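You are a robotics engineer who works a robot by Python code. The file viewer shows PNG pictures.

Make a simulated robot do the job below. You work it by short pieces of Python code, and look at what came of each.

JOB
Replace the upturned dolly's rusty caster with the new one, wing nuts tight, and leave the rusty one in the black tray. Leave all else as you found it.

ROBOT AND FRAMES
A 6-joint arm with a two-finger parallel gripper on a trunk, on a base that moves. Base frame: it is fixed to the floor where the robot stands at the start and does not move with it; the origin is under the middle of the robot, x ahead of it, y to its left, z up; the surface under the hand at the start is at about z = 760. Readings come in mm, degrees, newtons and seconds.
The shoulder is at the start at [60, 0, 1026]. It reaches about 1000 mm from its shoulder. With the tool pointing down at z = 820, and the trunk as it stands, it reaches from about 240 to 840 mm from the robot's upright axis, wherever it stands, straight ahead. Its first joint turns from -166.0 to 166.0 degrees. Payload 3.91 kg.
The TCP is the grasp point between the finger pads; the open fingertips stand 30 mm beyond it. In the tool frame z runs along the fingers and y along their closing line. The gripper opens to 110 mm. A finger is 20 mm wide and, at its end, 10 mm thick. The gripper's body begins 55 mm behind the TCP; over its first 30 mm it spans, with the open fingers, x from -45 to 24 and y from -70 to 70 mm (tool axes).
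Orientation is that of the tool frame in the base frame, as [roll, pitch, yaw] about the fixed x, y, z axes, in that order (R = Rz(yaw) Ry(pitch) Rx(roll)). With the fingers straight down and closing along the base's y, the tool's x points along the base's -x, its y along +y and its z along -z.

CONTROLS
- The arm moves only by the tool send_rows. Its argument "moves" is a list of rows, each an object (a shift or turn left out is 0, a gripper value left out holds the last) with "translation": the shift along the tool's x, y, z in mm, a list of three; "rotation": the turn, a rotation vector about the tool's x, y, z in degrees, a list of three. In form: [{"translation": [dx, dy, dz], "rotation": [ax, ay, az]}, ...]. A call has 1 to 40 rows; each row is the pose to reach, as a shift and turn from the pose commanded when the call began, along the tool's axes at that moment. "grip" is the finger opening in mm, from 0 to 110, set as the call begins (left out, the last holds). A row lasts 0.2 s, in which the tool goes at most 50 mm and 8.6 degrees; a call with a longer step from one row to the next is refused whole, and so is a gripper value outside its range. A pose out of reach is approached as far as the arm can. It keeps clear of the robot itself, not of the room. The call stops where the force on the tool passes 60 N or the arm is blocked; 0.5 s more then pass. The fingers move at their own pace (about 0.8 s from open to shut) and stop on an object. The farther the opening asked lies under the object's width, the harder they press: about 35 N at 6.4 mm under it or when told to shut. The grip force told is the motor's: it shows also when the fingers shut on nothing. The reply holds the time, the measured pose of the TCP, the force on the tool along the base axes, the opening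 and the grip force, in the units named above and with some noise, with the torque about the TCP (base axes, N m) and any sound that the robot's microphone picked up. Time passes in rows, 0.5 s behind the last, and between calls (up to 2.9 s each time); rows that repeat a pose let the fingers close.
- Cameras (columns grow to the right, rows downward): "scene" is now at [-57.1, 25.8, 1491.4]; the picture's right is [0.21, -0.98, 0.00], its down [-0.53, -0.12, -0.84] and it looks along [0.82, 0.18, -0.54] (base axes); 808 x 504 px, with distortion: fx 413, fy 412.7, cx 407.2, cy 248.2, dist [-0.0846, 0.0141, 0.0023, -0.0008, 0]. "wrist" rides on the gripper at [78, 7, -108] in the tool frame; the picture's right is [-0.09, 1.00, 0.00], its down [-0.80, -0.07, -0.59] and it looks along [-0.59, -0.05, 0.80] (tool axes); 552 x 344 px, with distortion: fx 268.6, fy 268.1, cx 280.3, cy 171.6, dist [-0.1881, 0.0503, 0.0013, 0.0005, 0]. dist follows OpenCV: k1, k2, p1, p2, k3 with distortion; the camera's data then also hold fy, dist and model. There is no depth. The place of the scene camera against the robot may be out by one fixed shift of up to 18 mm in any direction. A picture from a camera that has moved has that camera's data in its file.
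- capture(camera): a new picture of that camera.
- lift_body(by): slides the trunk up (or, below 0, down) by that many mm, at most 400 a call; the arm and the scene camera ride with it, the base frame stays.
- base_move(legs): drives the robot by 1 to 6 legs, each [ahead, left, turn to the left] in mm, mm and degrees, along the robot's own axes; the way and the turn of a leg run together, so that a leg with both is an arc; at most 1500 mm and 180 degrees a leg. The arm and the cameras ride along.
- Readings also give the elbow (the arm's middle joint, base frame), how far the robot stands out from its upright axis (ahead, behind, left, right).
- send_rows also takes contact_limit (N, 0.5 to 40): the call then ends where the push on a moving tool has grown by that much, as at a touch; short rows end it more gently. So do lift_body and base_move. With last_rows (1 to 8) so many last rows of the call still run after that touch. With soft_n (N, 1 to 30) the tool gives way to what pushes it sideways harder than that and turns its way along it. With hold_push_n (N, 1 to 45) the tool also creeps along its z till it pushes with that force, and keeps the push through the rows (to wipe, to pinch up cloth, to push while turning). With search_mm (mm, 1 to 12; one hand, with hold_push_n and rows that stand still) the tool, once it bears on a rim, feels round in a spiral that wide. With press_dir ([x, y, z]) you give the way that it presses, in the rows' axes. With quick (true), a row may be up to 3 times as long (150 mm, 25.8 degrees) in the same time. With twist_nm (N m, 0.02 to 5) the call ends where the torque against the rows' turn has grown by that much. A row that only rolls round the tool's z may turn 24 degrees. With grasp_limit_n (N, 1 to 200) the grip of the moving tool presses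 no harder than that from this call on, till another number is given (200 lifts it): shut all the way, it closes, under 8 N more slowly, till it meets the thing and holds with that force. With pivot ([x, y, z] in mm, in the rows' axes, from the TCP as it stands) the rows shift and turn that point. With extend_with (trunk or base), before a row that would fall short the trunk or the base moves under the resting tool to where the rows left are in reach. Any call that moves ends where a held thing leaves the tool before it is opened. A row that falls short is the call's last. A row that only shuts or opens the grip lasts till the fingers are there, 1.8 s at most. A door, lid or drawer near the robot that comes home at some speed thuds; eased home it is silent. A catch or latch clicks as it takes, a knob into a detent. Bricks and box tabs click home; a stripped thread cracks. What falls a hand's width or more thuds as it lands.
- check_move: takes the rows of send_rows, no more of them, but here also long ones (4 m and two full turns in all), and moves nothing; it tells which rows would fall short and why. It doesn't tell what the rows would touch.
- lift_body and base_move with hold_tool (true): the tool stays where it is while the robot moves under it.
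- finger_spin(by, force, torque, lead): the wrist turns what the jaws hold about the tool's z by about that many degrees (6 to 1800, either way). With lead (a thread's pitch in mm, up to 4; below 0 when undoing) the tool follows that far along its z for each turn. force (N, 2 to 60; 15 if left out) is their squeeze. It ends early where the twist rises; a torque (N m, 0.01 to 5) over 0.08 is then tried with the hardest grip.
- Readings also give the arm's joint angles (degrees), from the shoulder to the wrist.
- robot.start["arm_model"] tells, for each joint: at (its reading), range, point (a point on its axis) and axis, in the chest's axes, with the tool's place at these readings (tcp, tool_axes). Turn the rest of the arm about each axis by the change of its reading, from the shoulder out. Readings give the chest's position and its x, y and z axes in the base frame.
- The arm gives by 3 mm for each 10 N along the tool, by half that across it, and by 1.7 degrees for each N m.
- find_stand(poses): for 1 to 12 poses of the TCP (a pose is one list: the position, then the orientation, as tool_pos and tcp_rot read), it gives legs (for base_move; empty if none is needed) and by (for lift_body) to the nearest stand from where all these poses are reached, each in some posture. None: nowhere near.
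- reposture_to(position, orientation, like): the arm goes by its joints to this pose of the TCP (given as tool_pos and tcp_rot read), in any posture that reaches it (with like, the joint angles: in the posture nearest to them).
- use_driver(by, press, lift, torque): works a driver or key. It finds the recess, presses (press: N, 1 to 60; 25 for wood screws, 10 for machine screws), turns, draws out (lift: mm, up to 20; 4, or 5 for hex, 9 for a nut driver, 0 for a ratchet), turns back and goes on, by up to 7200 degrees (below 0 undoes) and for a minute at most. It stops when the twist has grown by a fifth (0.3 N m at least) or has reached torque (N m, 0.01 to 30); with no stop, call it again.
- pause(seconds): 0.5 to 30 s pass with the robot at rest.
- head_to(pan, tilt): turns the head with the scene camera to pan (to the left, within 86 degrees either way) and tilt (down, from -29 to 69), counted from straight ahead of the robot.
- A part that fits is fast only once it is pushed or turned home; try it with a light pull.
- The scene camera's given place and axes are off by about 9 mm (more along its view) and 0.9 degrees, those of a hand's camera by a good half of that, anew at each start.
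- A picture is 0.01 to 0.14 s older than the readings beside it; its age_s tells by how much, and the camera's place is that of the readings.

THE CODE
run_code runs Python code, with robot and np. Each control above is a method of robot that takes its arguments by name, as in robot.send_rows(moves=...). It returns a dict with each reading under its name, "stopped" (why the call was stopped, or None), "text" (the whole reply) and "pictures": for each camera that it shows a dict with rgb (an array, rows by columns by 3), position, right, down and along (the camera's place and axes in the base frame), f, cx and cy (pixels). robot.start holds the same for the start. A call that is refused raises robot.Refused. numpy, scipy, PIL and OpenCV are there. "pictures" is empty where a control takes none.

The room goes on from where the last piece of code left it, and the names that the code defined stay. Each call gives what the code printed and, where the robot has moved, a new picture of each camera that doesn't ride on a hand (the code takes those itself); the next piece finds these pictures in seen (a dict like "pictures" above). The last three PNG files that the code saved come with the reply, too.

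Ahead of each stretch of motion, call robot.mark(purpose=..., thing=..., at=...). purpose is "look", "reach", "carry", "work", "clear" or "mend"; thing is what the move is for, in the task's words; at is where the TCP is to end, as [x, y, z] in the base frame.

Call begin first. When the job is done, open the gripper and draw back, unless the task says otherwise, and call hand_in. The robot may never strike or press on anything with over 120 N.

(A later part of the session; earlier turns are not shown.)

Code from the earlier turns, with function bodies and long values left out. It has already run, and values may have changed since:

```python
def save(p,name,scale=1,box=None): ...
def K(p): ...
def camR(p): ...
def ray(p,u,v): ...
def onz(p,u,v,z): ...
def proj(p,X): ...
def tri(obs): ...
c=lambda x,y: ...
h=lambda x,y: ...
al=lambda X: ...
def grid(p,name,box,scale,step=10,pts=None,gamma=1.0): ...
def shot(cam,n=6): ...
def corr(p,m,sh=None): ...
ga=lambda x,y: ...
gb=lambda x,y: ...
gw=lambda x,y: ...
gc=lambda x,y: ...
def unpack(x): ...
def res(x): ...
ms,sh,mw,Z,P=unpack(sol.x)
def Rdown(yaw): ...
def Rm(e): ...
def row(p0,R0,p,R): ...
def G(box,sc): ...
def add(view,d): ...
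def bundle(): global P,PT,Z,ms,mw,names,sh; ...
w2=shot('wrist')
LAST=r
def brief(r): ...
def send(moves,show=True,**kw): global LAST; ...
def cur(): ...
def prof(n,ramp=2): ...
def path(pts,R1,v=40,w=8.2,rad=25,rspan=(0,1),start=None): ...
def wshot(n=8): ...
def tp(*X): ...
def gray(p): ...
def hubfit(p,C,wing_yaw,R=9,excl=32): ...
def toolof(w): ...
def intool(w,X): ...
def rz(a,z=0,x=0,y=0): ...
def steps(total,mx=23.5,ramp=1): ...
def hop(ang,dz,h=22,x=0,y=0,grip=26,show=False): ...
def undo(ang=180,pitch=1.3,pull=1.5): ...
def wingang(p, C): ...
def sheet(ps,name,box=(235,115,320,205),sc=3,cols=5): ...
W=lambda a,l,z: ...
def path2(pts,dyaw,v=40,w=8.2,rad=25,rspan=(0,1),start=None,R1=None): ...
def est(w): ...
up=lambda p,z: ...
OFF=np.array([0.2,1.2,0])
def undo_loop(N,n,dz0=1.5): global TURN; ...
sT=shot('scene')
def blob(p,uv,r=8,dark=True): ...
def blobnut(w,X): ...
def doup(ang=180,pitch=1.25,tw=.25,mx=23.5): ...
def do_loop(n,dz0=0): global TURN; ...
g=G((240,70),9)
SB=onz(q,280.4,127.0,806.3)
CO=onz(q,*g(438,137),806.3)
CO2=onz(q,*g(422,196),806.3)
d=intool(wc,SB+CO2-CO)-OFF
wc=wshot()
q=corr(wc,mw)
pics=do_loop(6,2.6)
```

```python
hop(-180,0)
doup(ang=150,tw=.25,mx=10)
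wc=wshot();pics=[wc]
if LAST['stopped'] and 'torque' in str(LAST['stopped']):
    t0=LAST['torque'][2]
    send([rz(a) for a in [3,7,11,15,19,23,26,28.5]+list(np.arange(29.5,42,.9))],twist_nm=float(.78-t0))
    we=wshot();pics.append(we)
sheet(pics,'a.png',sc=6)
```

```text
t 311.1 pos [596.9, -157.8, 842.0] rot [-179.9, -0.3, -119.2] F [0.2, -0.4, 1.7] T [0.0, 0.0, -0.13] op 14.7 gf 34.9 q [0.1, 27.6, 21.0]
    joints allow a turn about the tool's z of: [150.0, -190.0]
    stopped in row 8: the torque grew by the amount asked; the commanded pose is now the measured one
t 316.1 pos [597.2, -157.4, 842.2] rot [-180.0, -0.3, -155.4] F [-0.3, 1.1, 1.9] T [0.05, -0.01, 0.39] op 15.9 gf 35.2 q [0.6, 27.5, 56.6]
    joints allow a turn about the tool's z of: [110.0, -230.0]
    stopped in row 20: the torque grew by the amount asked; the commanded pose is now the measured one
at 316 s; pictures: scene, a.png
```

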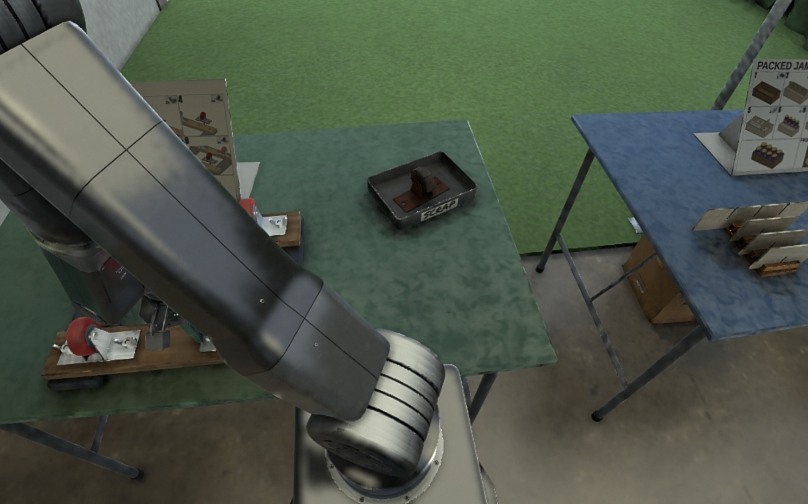

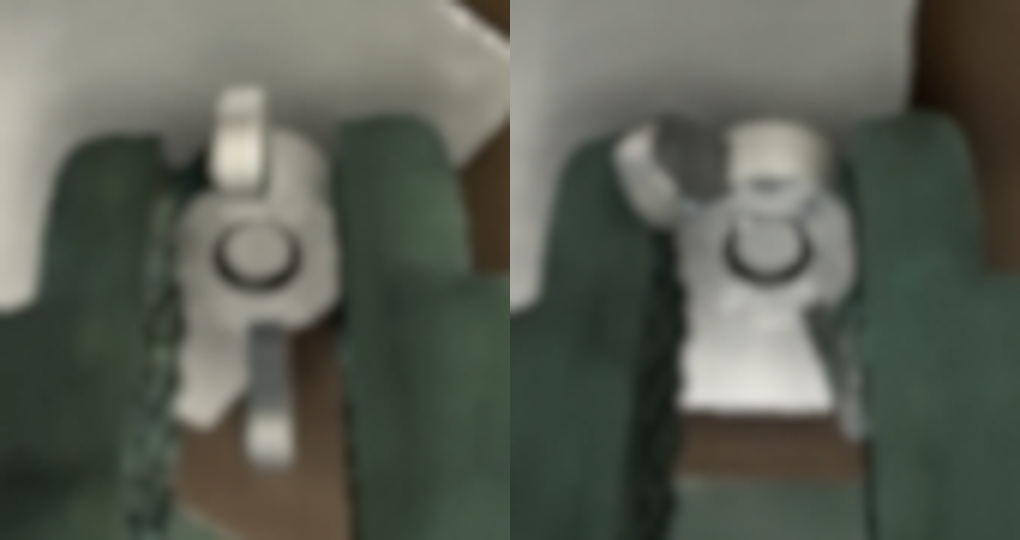

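```python
robot.mark(purpose='clear',thing='left wing nut',at=[609,-144,1050])
send([rz(0),rz(0,-8),rz(0,-28),rz(0,-55),rz(0,-82)],grip=29)
wf0=wshot()
send(path2([[609.2,-143.7,1050.5]],-6.3,v=35),grip=110)
wf=wshot();sf=shot('scene')
sheet([w2,wf],'a.png',box=(140,0,510,230),sc=3,cols=1)
grid(wf0,'b.png',(90,50,330,170),6,gamma=1.2,step=0)
sheet([sT,sf],'c.png',box=(20,60,520,410),sc=2,cols=1)
```

```text
t 318.0 pos [595.6, -156.5, 924.8] rot [180.0, -0.3, -156.0] F [-0.4, -1.3, -0.4] T [-0.01, -0.03, -0.02] op 28.8 gf 0.0 q [0.3, 42.1, 57.5]
    joints allow a turn about the tool's z of: [110.0, -230.0]
t 319.7 pos [610.2, -146.0, 1049.5] rot [-179.9, -0.2, -162.3] F [0.9, 0.1, 0.2] T [0.0, -0.03, 0.01] op 110.3 gf 0.0 q [0.2, 64.9, 62.2]
    joints allow a turn about the tool's z of: [110.0, -230.0]
at 320 s; pictures: scene, a.png, b.png, c.png
```

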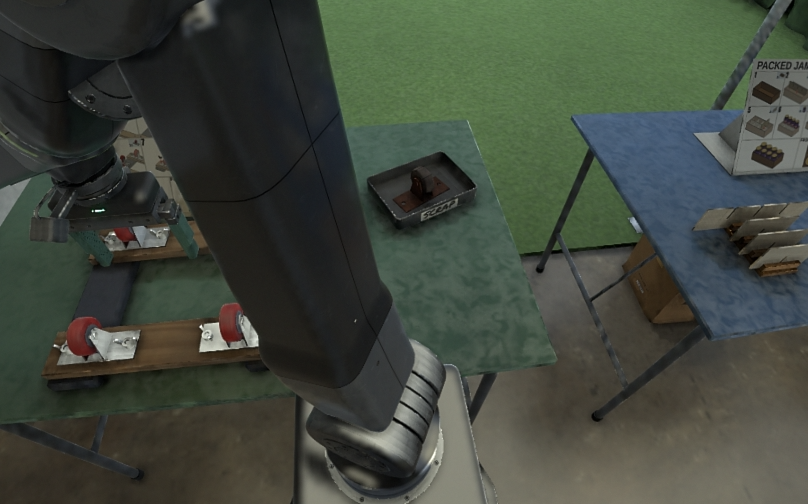

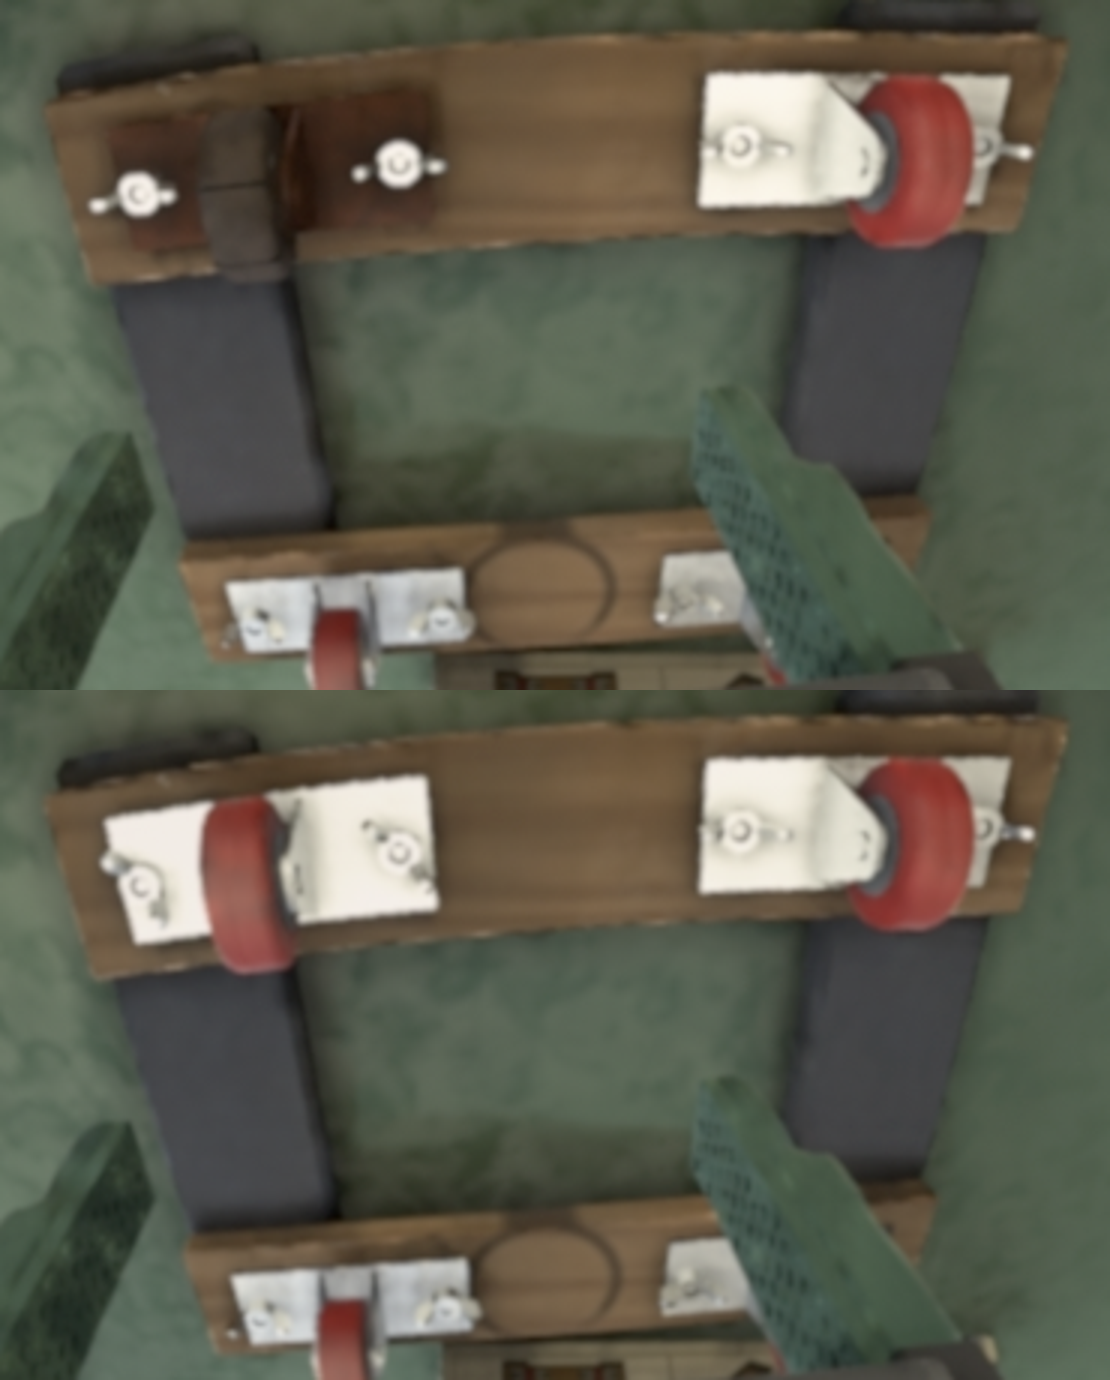

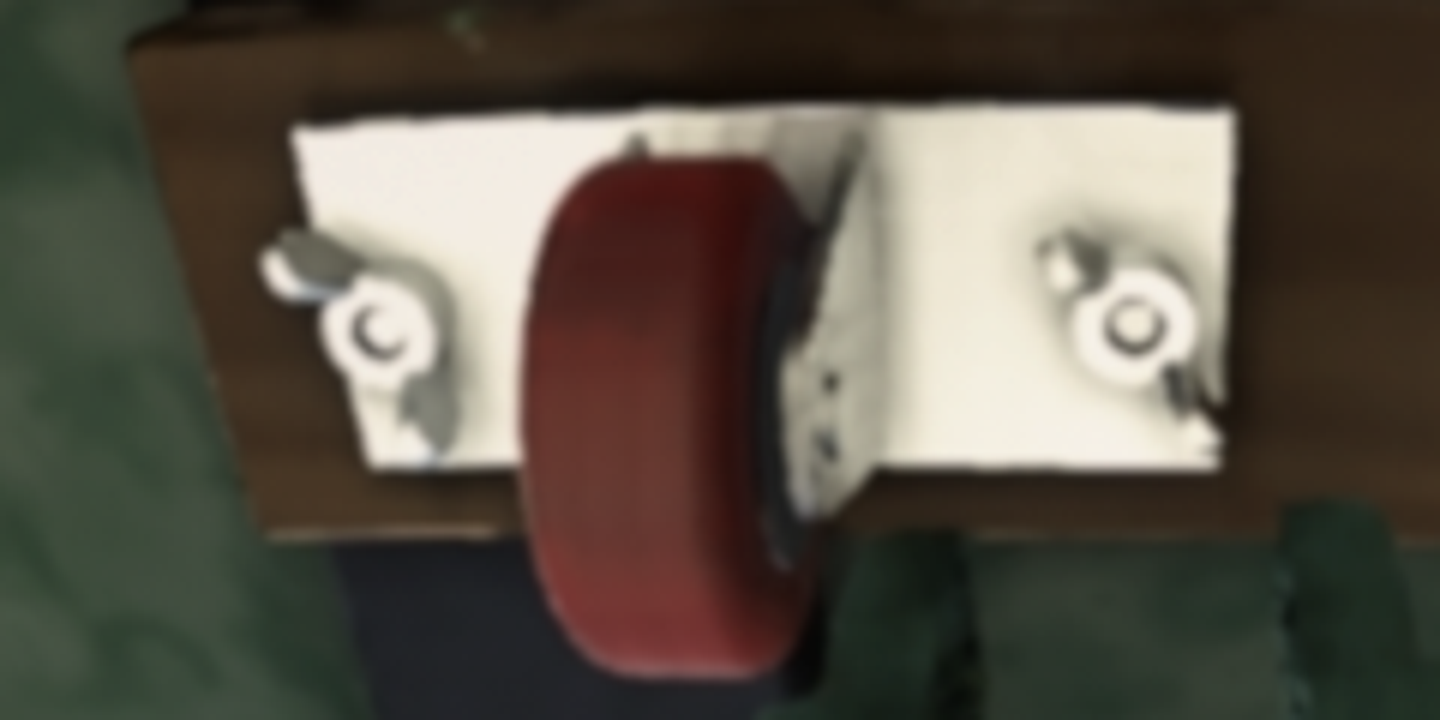

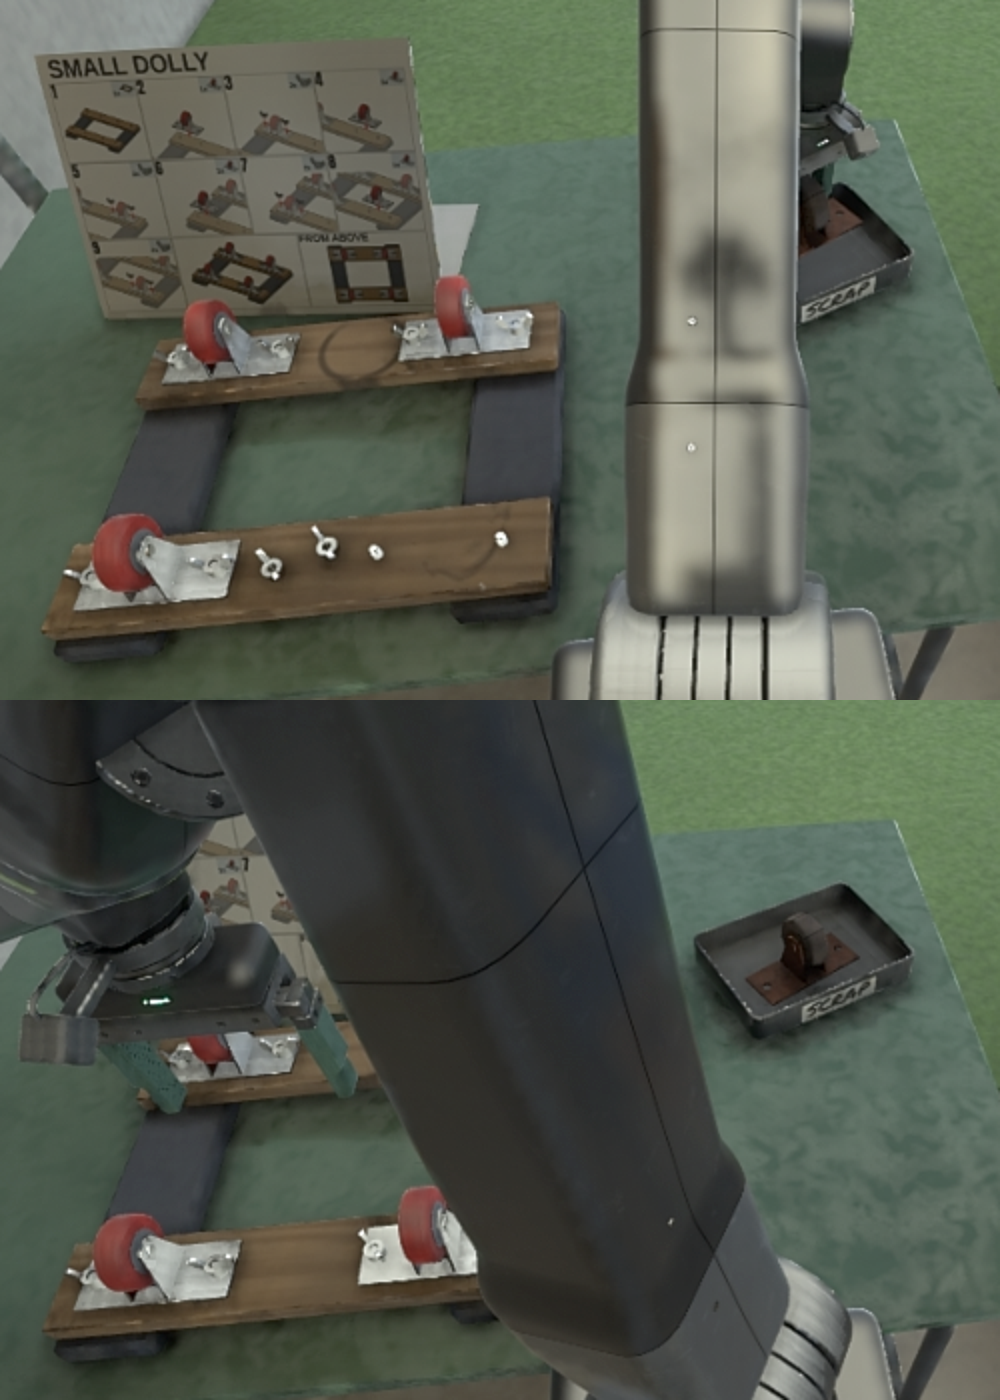

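Request:
hand_in()

```text
Handed in.
```

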